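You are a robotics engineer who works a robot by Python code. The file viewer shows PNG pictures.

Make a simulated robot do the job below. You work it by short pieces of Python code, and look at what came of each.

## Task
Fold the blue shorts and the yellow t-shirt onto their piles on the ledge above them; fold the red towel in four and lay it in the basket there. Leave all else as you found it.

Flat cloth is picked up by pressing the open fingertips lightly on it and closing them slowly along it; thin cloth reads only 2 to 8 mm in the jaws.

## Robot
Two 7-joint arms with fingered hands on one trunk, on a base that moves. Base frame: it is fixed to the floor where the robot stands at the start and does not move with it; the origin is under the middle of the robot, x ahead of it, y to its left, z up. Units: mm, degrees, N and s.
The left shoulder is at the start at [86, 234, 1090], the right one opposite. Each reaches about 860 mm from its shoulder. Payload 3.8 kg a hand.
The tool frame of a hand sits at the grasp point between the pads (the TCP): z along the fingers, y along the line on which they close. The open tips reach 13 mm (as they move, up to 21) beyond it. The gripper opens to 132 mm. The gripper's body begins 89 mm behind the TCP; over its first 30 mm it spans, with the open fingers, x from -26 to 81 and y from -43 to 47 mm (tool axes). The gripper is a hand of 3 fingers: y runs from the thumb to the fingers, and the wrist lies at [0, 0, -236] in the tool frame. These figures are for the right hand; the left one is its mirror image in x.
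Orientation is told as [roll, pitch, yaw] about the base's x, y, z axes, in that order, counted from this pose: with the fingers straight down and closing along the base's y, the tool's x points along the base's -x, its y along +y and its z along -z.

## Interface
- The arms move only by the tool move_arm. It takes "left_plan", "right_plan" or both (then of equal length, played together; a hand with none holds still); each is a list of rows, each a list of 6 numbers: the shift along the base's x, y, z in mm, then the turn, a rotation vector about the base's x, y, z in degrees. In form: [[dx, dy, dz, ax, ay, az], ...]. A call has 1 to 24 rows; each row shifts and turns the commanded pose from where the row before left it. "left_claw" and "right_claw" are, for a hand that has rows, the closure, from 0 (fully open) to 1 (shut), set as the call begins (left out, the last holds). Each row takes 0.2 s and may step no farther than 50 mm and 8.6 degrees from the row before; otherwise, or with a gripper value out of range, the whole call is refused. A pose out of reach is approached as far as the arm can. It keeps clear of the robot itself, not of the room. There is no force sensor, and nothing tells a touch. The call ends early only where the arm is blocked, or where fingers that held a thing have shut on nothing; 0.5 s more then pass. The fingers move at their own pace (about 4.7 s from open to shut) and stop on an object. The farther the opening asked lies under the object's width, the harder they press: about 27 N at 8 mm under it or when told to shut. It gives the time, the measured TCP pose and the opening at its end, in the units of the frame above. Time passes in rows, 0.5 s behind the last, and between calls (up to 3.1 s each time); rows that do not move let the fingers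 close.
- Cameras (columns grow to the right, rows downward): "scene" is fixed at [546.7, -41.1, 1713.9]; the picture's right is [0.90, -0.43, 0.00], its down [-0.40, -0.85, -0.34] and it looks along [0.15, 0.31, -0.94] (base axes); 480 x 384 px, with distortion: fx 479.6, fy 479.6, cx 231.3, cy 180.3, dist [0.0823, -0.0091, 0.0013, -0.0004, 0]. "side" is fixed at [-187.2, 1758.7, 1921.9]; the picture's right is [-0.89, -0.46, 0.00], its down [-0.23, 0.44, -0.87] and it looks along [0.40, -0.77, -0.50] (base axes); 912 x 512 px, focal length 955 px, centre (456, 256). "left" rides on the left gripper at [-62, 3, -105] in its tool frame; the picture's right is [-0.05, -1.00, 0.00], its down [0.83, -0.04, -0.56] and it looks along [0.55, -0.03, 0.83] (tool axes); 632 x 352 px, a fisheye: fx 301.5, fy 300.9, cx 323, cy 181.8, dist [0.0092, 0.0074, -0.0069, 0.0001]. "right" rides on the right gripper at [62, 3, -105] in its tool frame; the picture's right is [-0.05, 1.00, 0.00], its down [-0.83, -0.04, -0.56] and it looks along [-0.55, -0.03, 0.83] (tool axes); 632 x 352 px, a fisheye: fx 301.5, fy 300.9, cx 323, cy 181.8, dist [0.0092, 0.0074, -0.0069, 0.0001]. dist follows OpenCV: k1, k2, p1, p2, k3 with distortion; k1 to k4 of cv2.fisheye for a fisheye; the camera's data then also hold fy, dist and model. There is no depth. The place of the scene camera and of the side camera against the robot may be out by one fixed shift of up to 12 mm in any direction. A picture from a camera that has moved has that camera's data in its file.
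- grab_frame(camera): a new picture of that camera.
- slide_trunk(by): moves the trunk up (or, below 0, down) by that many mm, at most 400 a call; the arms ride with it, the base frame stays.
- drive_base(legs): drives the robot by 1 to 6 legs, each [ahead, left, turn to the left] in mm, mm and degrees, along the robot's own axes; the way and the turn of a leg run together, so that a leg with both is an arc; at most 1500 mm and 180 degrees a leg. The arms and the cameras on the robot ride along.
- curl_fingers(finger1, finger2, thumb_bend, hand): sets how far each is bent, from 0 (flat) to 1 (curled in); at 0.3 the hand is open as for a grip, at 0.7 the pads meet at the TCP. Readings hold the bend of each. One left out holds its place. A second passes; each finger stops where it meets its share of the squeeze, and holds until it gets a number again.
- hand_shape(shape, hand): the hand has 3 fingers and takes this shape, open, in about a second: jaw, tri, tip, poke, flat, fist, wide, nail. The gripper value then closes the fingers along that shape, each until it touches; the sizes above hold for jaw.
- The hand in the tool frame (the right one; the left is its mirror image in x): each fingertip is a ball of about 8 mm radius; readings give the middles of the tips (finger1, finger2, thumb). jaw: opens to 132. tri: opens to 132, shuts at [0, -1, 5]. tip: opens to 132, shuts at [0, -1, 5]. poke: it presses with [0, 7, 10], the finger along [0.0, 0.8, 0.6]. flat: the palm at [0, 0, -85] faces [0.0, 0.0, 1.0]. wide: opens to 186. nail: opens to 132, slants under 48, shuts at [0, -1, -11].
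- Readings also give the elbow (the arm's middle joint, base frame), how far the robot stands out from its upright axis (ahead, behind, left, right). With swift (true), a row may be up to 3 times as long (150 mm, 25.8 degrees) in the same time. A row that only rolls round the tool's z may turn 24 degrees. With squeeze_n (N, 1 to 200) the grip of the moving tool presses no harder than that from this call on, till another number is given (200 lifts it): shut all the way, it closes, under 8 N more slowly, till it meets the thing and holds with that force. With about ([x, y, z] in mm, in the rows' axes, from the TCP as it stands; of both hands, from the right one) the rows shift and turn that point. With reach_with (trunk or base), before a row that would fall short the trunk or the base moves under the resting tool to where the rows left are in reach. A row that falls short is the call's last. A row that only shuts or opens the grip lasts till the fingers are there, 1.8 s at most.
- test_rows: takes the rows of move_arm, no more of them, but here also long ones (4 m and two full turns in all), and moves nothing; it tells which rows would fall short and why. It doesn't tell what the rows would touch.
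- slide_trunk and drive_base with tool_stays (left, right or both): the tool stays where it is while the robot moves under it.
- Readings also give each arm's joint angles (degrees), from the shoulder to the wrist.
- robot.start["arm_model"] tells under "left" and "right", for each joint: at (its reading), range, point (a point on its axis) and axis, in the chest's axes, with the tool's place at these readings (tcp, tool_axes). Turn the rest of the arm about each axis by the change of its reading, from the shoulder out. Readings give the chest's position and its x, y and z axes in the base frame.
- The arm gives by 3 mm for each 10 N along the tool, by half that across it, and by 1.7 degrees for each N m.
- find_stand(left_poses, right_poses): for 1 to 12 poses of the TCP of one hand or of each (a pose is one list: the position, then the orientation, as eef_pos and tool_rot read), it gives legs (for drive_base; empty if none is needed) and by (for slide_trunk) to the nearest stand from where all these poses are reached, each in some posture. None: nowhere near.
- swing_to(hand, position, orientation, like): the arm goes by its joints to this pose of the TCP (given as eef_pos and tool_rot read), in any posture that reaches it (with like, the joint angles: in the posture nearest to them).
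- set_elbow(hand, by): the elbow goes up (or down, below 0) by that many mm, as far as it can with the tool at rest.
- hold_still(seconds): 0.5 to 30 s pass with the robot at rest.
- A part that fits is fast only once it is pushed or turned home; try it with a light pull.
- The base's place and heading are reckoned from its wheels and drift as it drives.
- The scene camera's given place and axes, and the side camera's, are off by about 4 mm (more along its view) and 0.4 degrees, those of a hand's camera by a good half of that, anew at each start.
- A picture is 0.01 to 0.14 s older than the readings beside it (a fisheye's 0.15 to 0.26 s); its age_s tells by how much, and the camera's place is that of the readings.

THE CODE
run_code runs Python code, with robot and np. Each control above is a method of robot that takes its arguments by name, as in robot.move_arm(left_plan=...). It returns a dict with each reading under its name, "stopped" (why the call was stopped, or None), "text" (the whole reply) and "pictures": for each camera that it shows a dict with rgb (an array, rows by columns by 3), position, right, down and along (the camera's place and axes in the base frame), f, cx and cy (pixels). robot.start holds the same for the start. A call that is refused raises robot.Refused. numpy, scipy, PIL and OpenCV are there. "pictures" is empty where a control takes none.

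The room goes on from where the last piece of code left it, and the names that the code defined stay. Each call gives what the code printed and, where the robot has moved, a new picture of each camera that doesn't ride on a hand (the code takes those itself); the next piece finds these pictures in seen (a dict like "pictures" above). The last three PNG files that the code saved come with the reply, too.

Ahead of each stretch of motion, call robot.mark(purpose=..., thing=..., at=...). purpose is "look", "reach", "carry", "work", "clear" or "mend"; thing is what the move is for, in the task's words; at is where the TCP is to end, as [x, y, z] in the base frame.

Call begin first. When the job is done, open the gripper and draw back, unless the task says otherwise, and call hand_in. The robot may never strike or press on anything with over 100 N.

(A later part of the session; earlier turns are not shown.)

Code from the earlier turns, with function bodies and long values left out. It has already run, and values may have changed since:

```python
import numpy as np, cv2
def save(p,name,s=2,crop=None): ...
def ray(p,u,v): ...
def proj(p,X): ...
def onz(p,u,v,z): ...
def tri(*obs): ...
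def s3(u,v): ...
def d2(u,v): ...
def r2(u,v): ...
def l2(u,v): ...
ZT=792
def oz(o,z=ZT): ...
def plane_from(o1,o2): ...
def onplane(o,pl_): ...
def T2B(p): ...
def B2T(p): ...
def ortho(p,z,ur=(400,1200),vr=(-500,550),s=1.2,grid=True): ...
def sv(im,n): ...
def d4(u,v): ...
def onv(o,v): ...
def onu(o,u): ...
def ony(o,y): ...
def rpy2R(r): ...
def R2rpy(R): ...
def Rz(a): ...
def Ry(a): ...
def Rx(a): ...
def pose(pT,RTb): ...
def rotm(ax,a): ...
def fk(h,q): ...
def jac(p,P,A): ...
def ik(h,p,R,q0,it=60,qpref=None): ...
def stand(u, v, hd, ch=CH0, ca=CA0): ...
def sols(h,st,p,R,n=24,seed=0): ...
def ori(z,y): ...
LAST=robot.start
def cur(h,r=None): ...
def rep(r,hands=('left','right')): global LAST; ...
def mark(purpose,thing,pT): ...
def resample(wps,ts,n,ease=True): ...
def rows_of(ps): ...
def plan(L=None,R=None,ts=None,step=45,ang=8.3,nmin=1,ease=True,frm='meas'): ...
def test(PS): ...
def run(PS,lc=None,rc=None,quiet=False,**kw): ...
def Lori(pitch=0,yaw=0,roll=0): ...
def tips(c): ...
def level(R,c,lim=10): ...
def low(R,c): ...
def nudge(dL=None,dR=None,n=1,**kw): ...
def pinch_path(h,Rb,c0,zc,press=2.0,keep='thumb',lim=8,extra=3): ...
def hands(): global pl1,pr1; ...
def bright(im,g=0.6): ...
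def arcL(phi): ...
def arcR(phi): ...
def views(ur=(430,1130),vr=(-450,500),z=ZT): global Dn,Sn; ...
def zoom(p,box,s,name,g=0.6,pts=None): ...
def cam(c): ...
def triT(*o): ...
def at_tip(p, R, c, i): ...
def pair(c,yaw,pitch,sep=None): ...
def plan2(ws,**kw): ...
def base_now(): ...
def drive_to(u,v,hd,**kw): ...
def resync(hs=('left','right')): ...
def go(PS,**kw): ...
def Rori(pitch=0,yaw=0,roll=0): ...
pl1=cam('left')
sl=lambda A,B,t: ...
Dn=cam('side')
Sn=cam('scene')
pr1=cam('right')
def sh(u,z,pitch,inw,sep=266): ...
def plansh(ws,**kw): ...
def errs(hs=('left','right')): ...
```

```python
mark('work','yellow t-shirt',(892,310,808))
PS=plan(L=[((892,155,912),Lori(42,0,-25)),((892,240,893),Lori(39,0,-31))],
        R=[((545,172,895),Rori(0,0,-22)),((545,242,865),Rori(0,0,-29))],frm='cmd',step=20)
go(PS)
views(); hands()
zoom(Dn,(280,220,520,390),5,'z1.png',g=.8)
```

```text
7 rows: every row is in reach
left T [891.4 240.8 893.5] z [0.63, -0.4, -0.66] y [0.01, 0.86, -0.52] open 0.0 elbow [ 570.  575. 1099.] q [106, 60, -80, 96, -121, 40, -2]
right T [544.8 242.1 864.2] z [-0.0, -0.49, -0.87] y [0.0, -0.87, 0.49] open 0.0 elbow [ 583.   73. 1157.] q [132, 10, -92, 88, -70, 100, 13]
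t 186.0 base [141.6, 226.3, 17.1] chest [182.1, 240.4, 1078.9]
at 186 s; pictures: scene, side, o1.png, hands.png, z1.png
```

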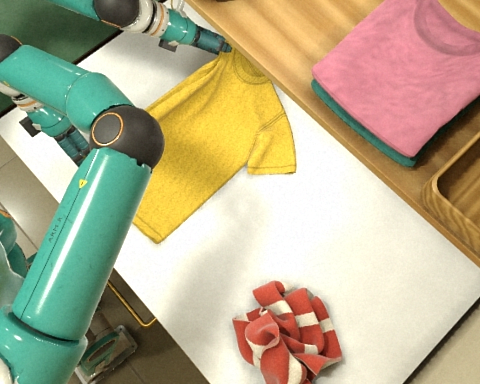

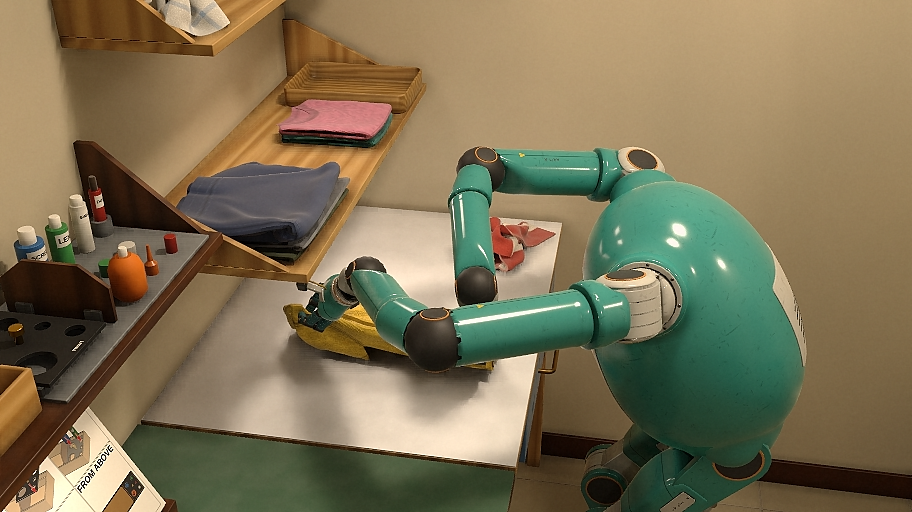

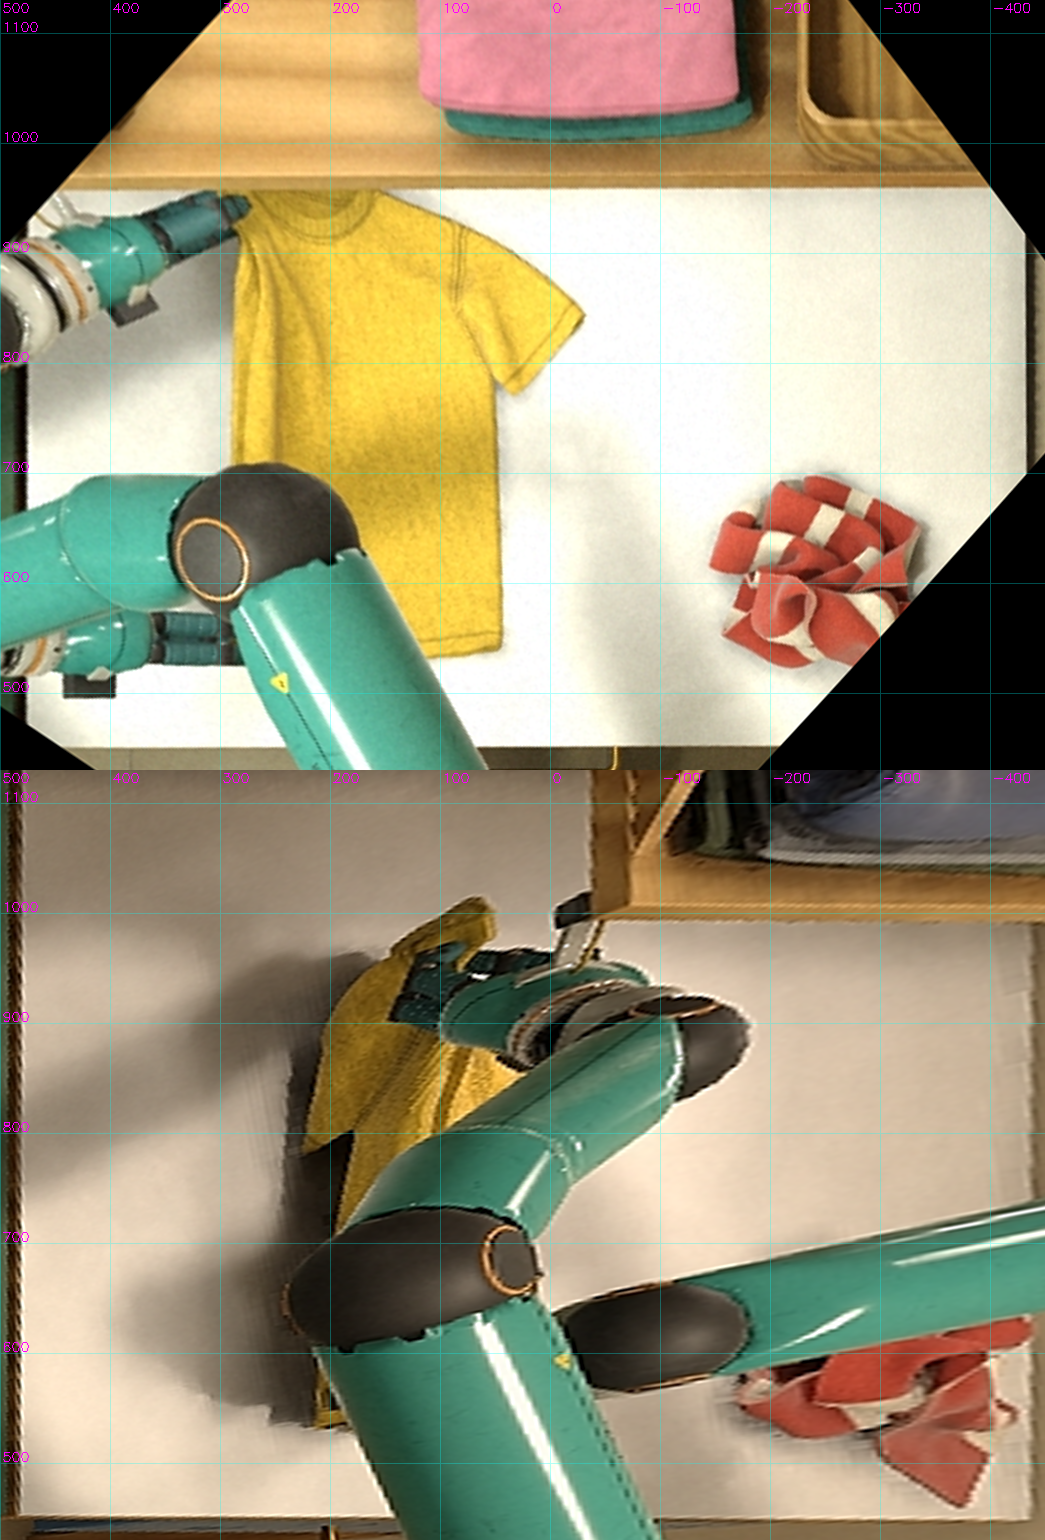

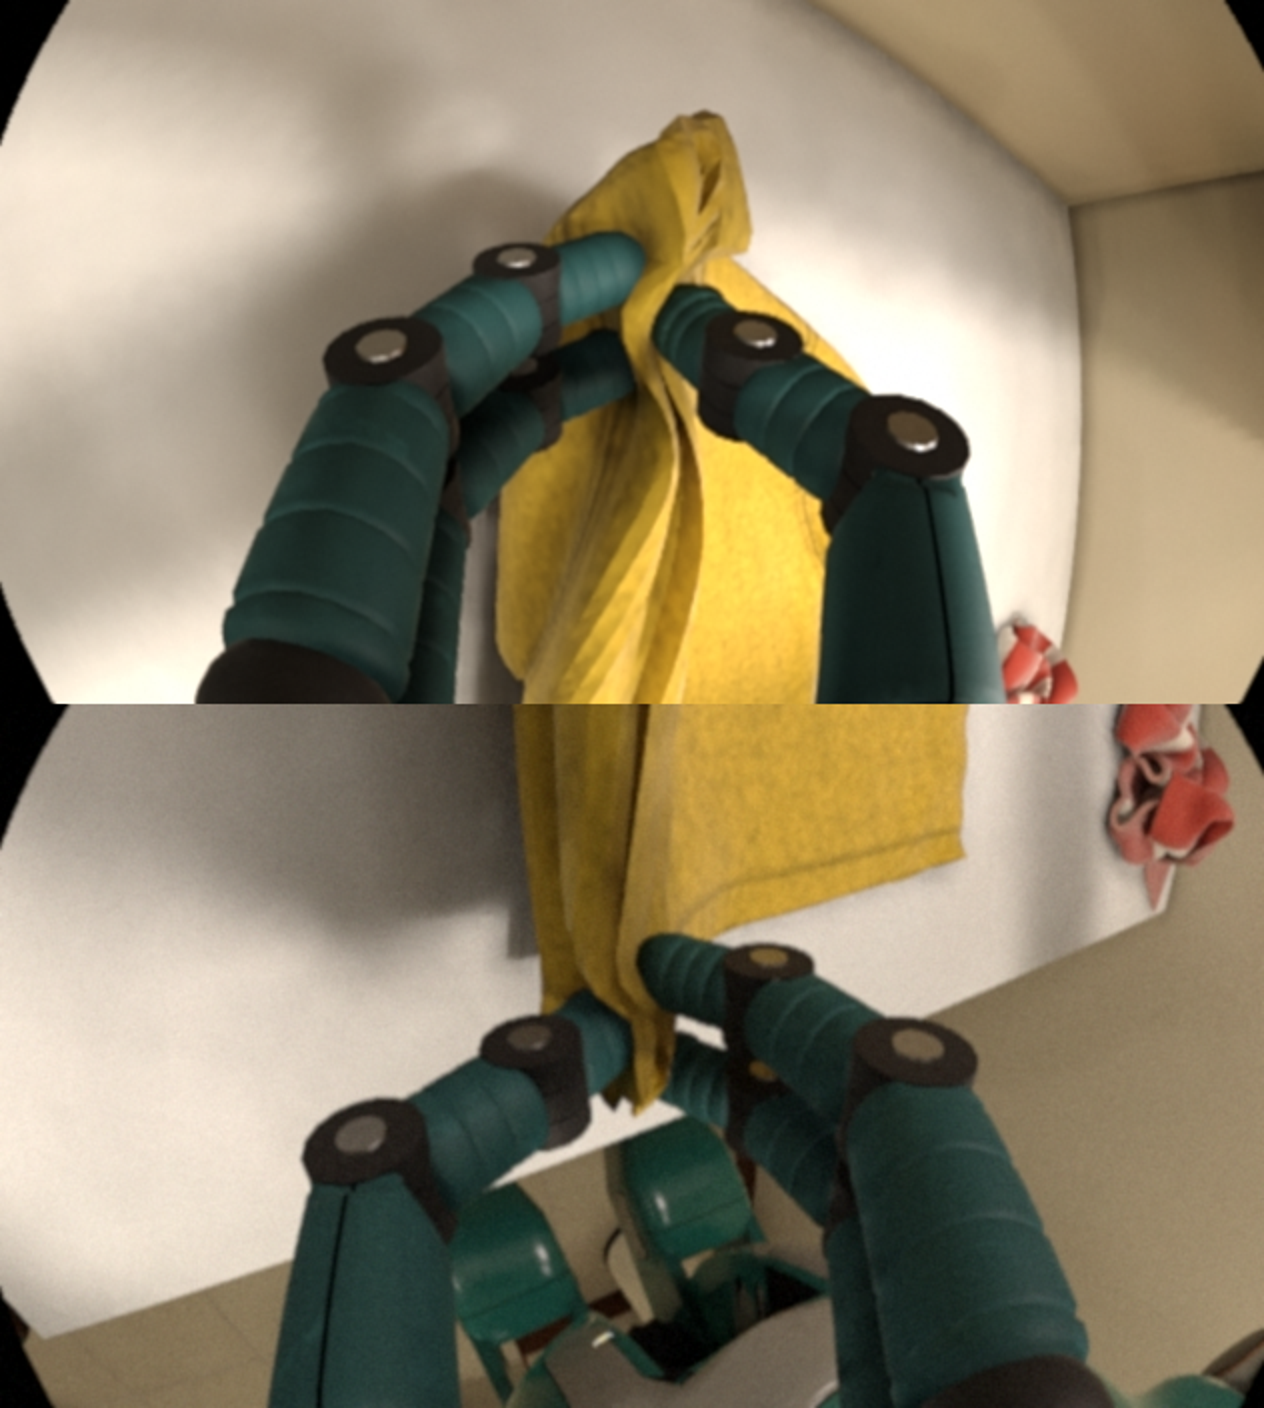

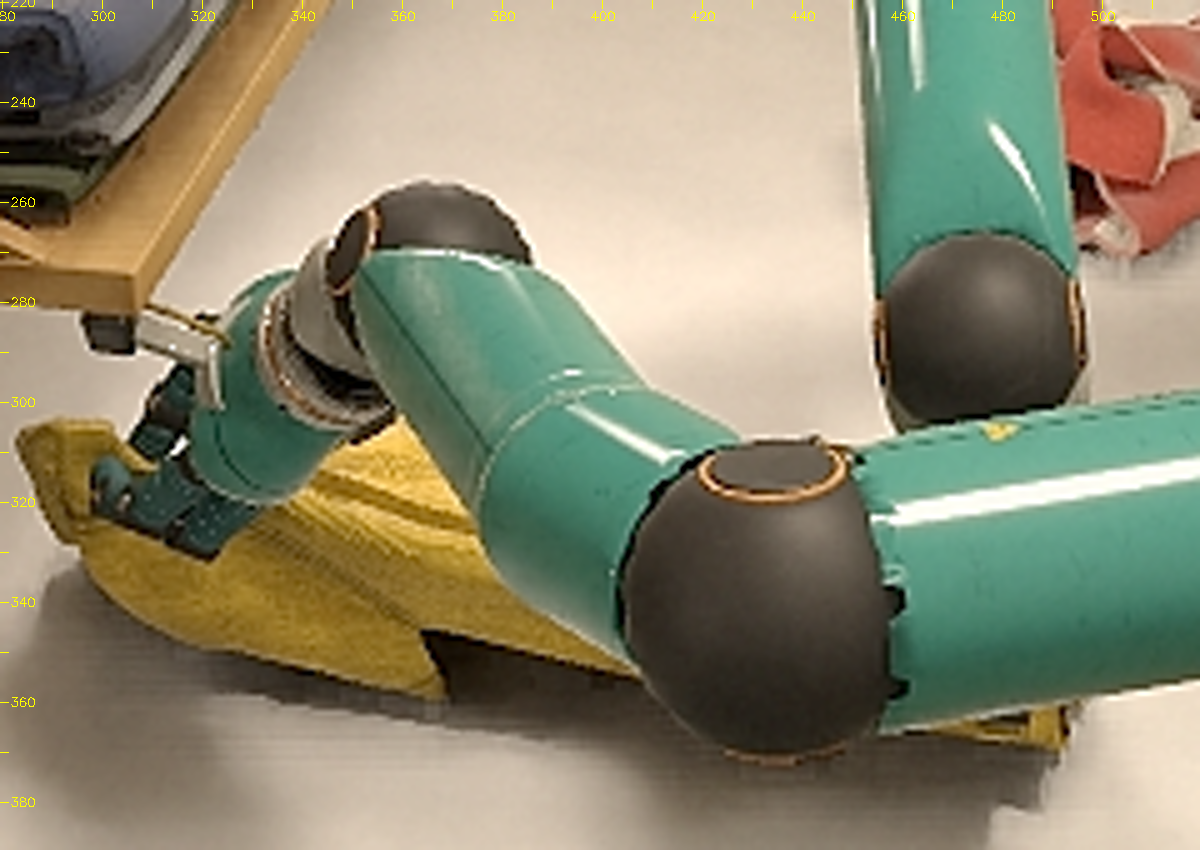

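```python
PS=plan(L=[((892,254,866),Lori(37,0,-33)),((892,283,834),Lori(33,0,-37)),((892,308,811),Lori(30,0,-40))],
        R=[((545,254,843),Rori(0,0,-32)),((545,283,828),Rori(0,0,-36)),((545,308,816),Rori(0,0,-40))],frm='cmd',step=14)
go(PS); errs()
views(); hands()
zoom(Dn,(260,240,520,410),4.5,'z1.png',g=.8)
```

```text
10 rows: every row is in reach
left T [891.7 307.8 811.5] z [0.5, -0.56, -0.66] y [0.0, 0.77, -0.64] open 0.0 elbow [ 545.  610. 1059.] q [95, 64, -80, 85, -82, 24, -44]
right T [544.2 307.4 815.6] z [-0.0, -0.64, -0.76] y [-0.0, -0.76, 0.64] open 0.0 elbow [ 512.  180. 1097.] q [130, -16, -101, 51, -69, 108, -1]
t 188.9 base [141.6, 226.3, 17.1] chest [182.2, 240.3, 1077.8]
left err [-0.3 -0.2  0.5] underside 789.9 [[-12.2, 6.6, 7.3], [12.4, 6.7, 6.8], [-0.2, -10.9, 5.0]] 0.0
right err [-0.8 -0.6 -0.4] underside 797.8 [[12.5, 4.0, 6.5], [-11.7, 5.1, 5.0], [0.4, -9.9, 4.5]] 0.0
at 189 s; pictures: scene, side, o1.png, hands.png, z1.png
```

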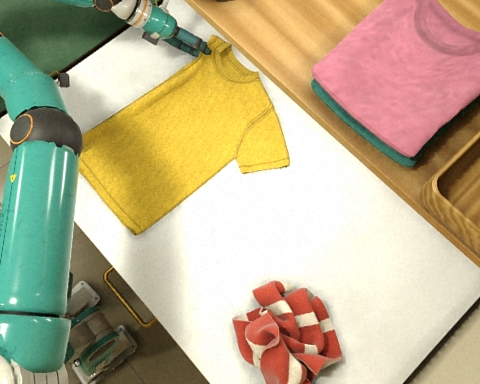

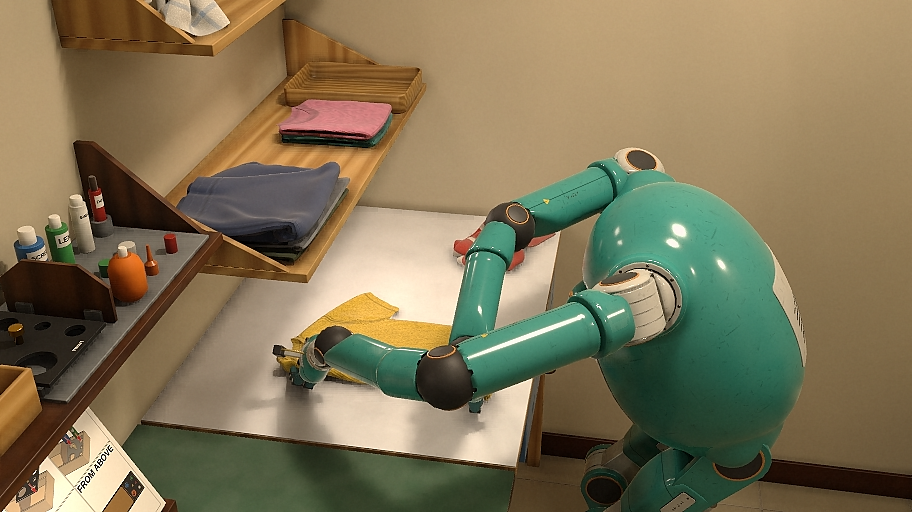

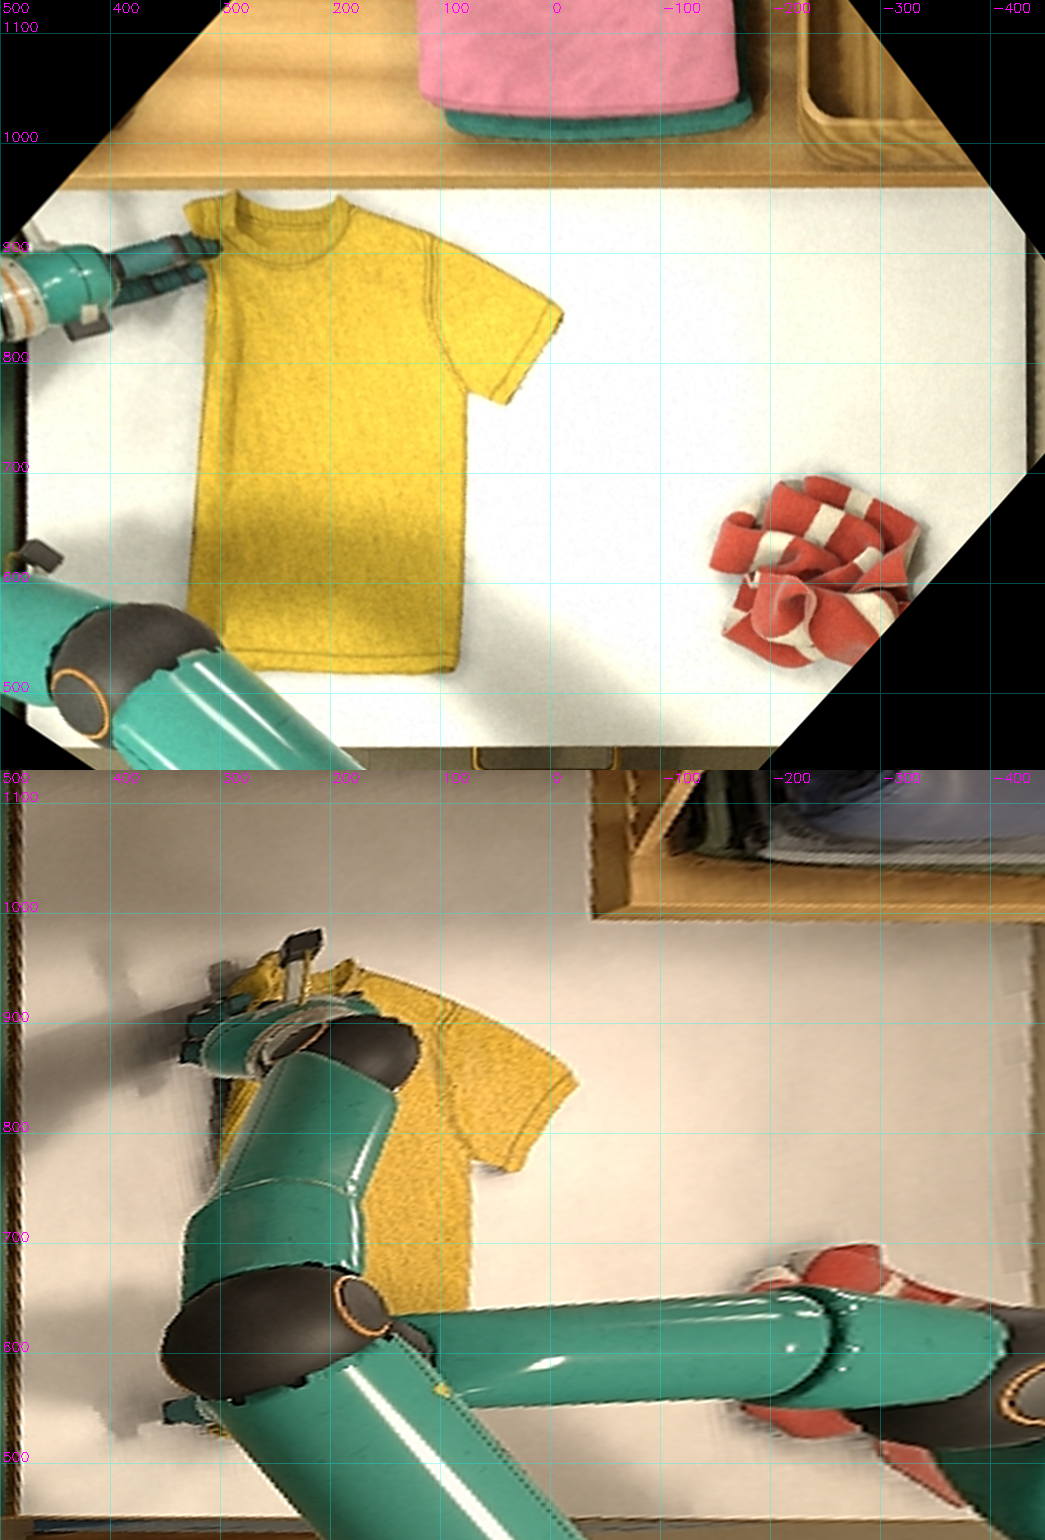

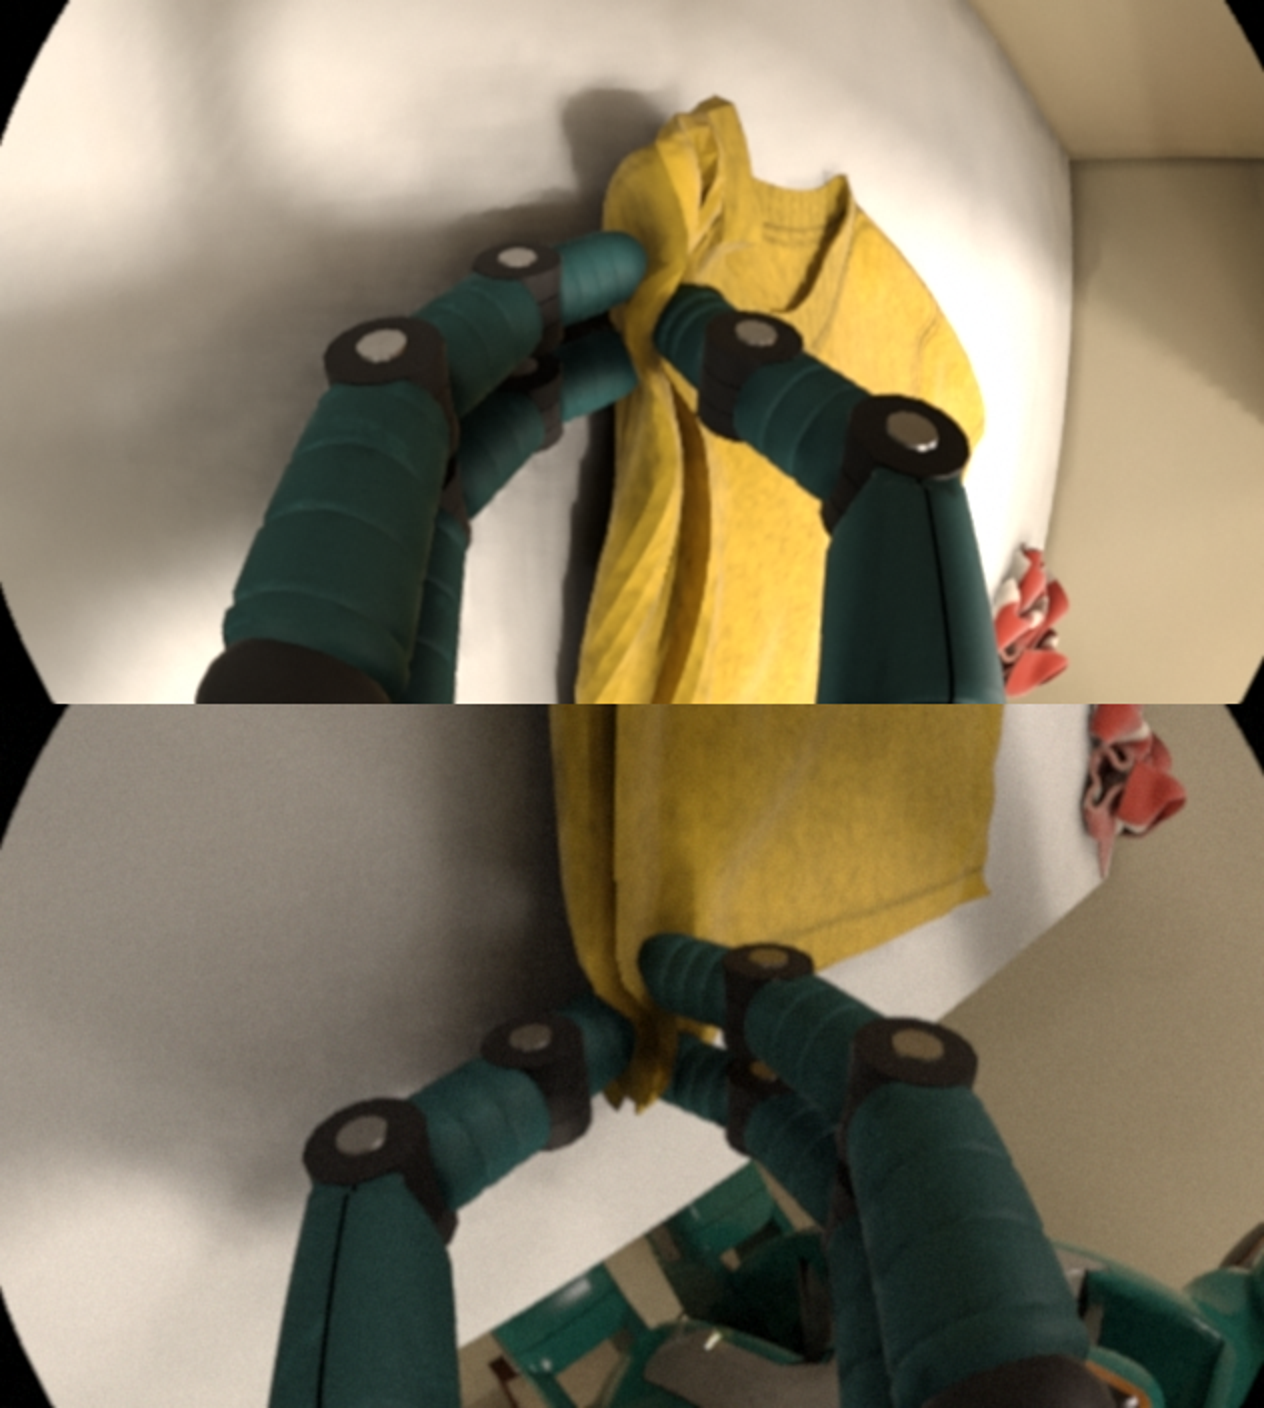

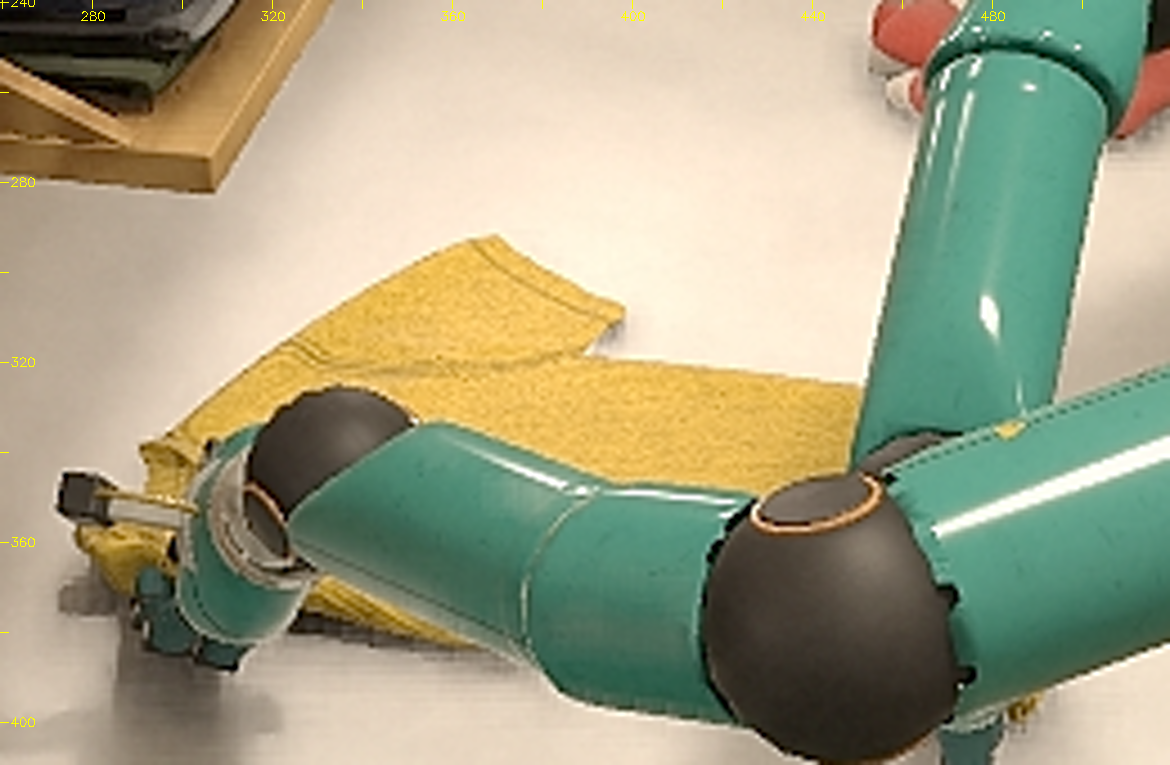

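```python
mark('clear','yellow t-shirt',(870,365,880))
PS=plan(L=[((892,310,824),Lori(30,0,-40)),((886,335,838),Lori(30,0,-36)),((860,370,885),Lori(28,0,-25))],
        R=[((545,310,829),Rori(0,0,-40)),((545,333,843),Rori(0,0,-34)),((550,345,890),Rori(3,0,-18))],ts=[0,.5,.72,1],frm='cmd',nmin=14,ease=False)
r=go(PS,lc=.68,rc=.68)
mark('reach','yellow t-shirt',(885,155,830))
PS=plan(L=[((780,400,915),Lori(22,0,-10)),((660,400,905),Lori(10,0,0))],
        R=[((590,220,925),Rori(15,0,0)),((720,60,905),Rori(22,0,8))],frm='cmd')
test(PS)
```

```text
14 rows: every row is in reach
left T [859.9 370.4 885.1] z [0.47, -0.38, -0.8] y [-0.0, 0.9, -0.43] open 42.4 elbow [ 517.  641. 1126.] q [106, 75, -82, 96, -88, 42, -37]
right T [550.1 344.9 890.2] z [0.05, -0.31, -0.95] y [-0.0, -0.95, 0.31] open 42.4 elbow [ 549.  125. 1175.] q [138, 1, -88, 72, -70, 95, 7]
t 192.9 base [141.6, 226.3, 17.1] chest [182.3, 240.7, 1077.7]
10 rows: every row is in reach
at 193 s; pictures: scene, side
```

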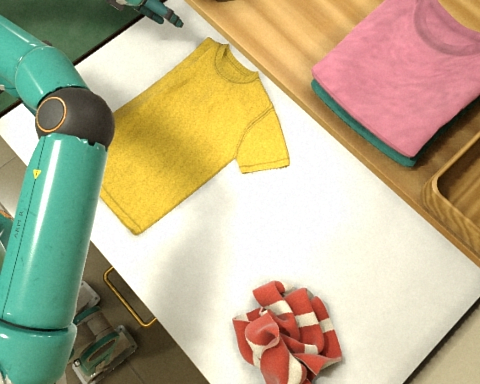

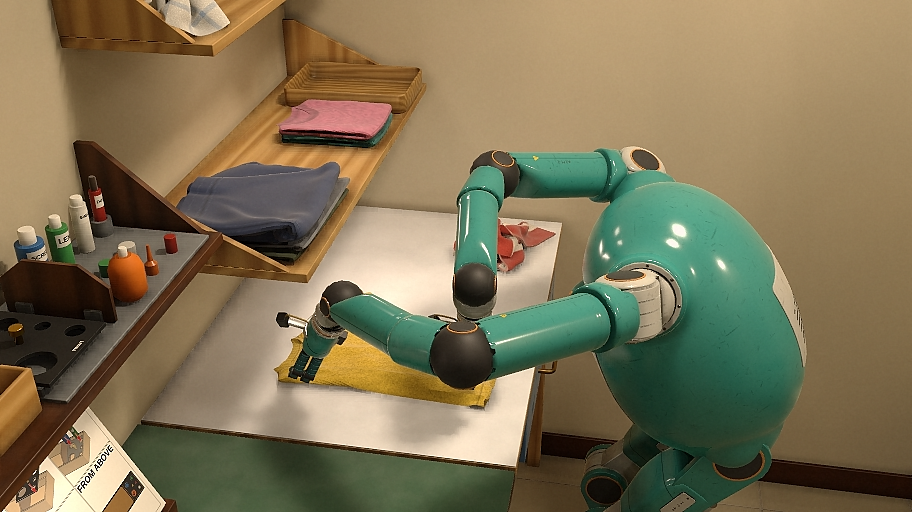

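```python
views(ur=(480,1000),vr=(-100,450))
sv(np.hstack([ortho(Sn,ZT+4,(480,1000),(-50,400),1.6),ortho(Dn,ZT+4,(480,1000),(-50,400),1.6)]),'o1.png')
hands()
sv(np.hstack([ortho(pl1,ZT+4,(480,1000),(-50,400),1.6),ortho(pr1,ZT+4,(480,1000),(-50,400),1.6)]),'o2.png')
```

```text
at 193 s; pictures: o1.png, hands.png, o2.png
```

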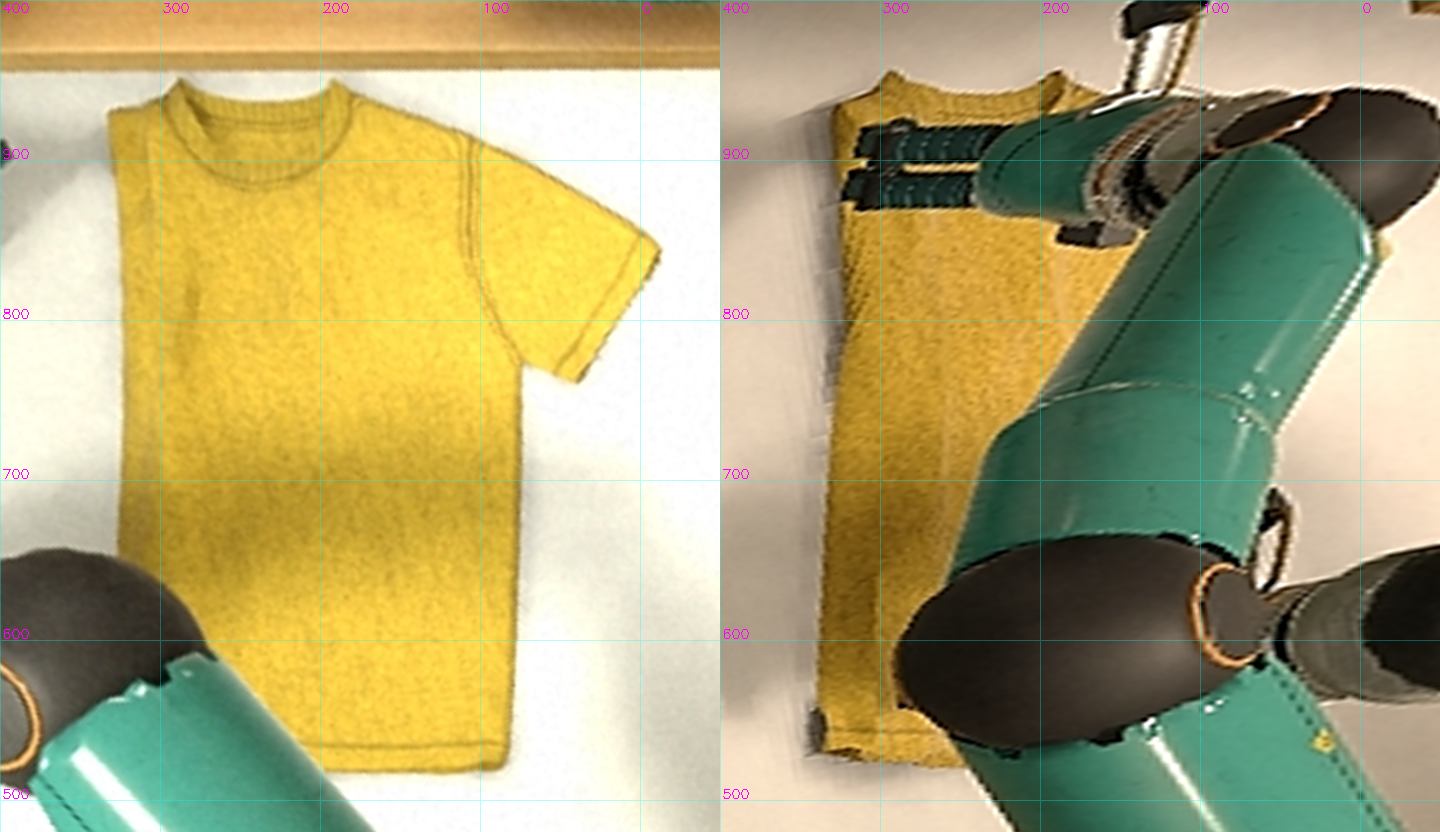

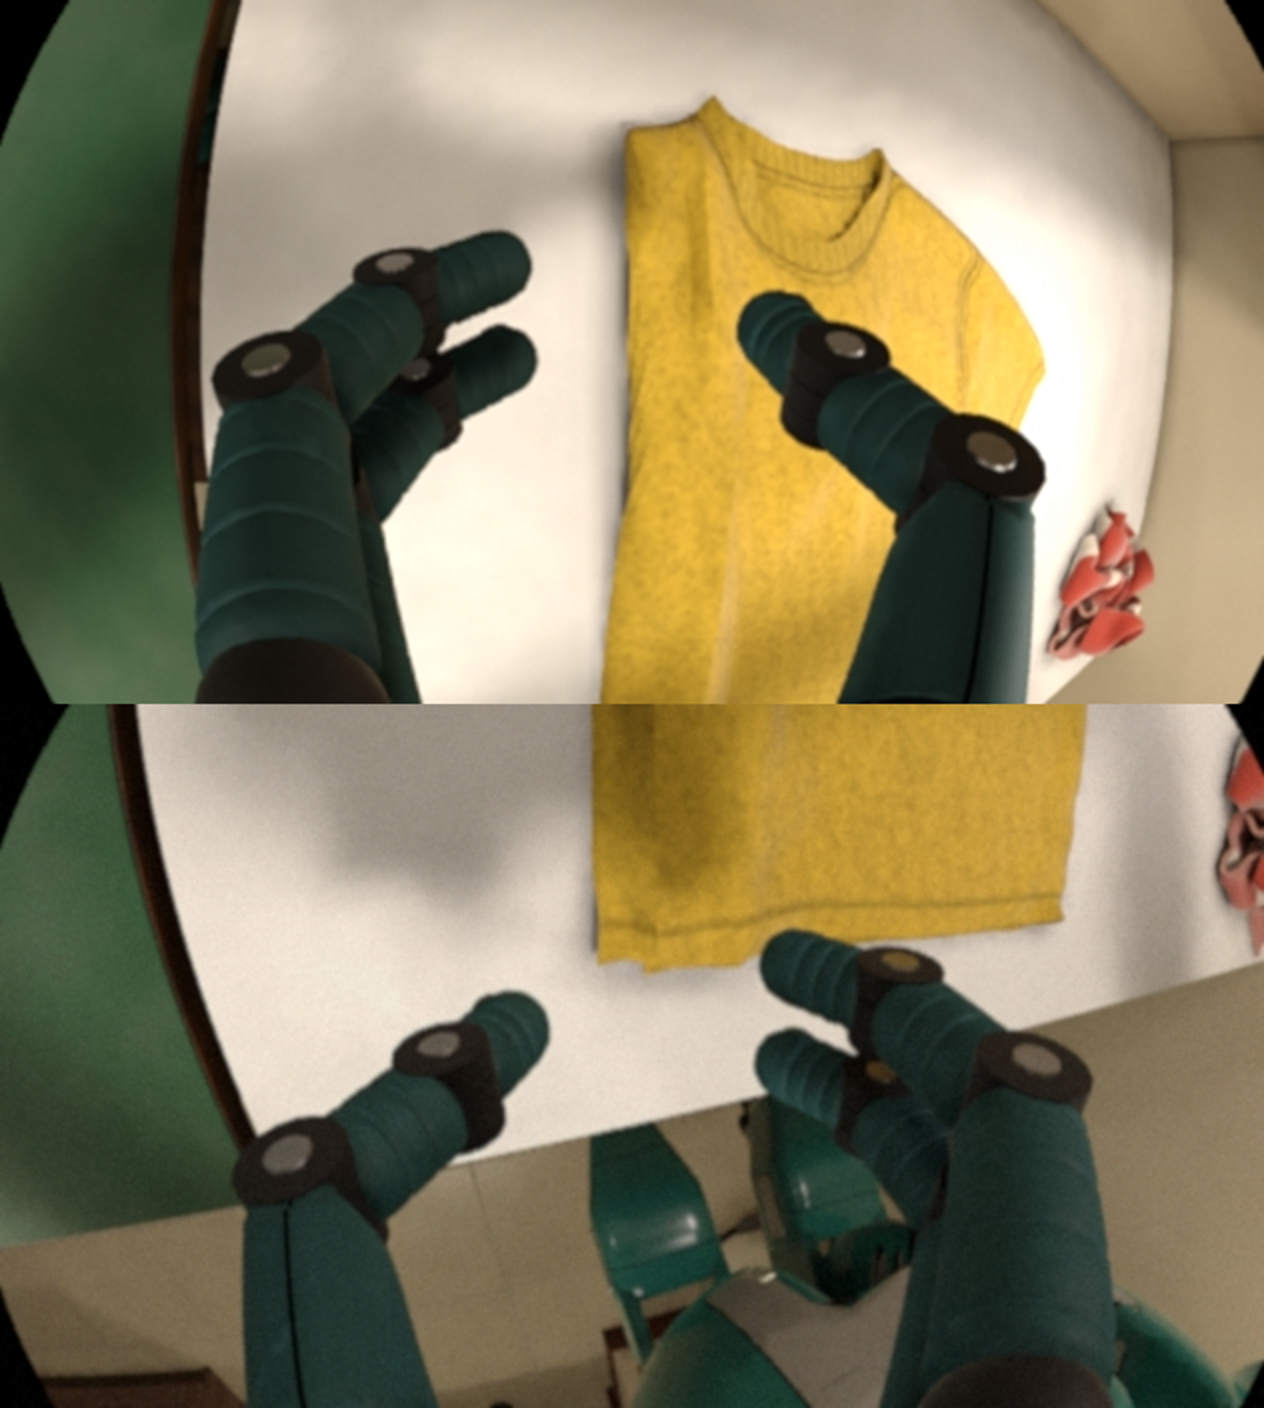

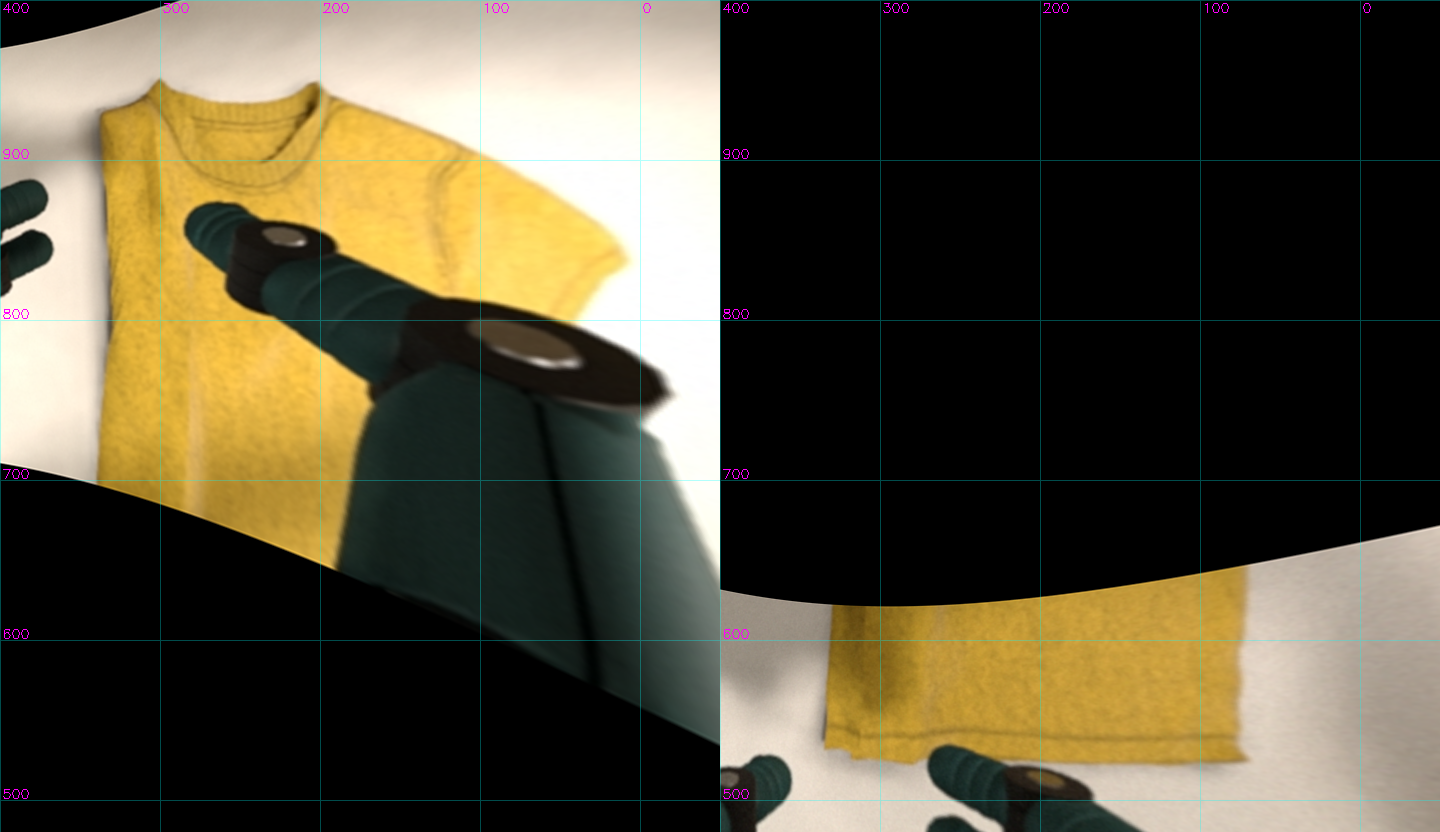

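```python
mark('reach','yellow t-shirt',(890,163,812))
PS=plan(L=[((830,385,900),Lori(26,0,-18)),((700,370,915),Lori(15,0,-8)),((570,250,880),Lori(3,0,0)),((548,172,840),Lori(0,0,0))],
        R=[((570,230,905),Rori(10,0,-5)),((660,130,900),Rori(18,0,5)),((770,140,875),Rori(22,0,4)),((835,158,845),Rori(20,0,0))],frm='cmd')
r=go(PS,lc=.55,rc=.55)
hands()
sv(np.hstack([ortho(pl1,ZT+4,(480,1000),(-50,400),1.6),ortho(pr1,ZT+4,(480,1000),(-50,400),1.6)]),'o2.png')
```

```text
17 rows: every row is in reach
left T [547.8 171.7 840.1] z [0.0, 0.0, -1.0] y [0.0, 1.0, 0.0] open 58.8 elbow [ 608.  456. 1150.] q [122, 40, -88, 123, -87, 75, 18]
right T [834.6 157.5 845.2] z [0.34, 0.0, -0.94] y [-0.0, -1.0, -0.0] open 59.0 elbow [ 610.  -93. 1144.] q [122, 38, -96, 81, -96, 66, -17]
t 196.8 base [141.7, 226.3, 17.1] chest [182.0, 240.3, 1078.7]
at 197 s; pictures: scene, side, hands.png, o2.png
```

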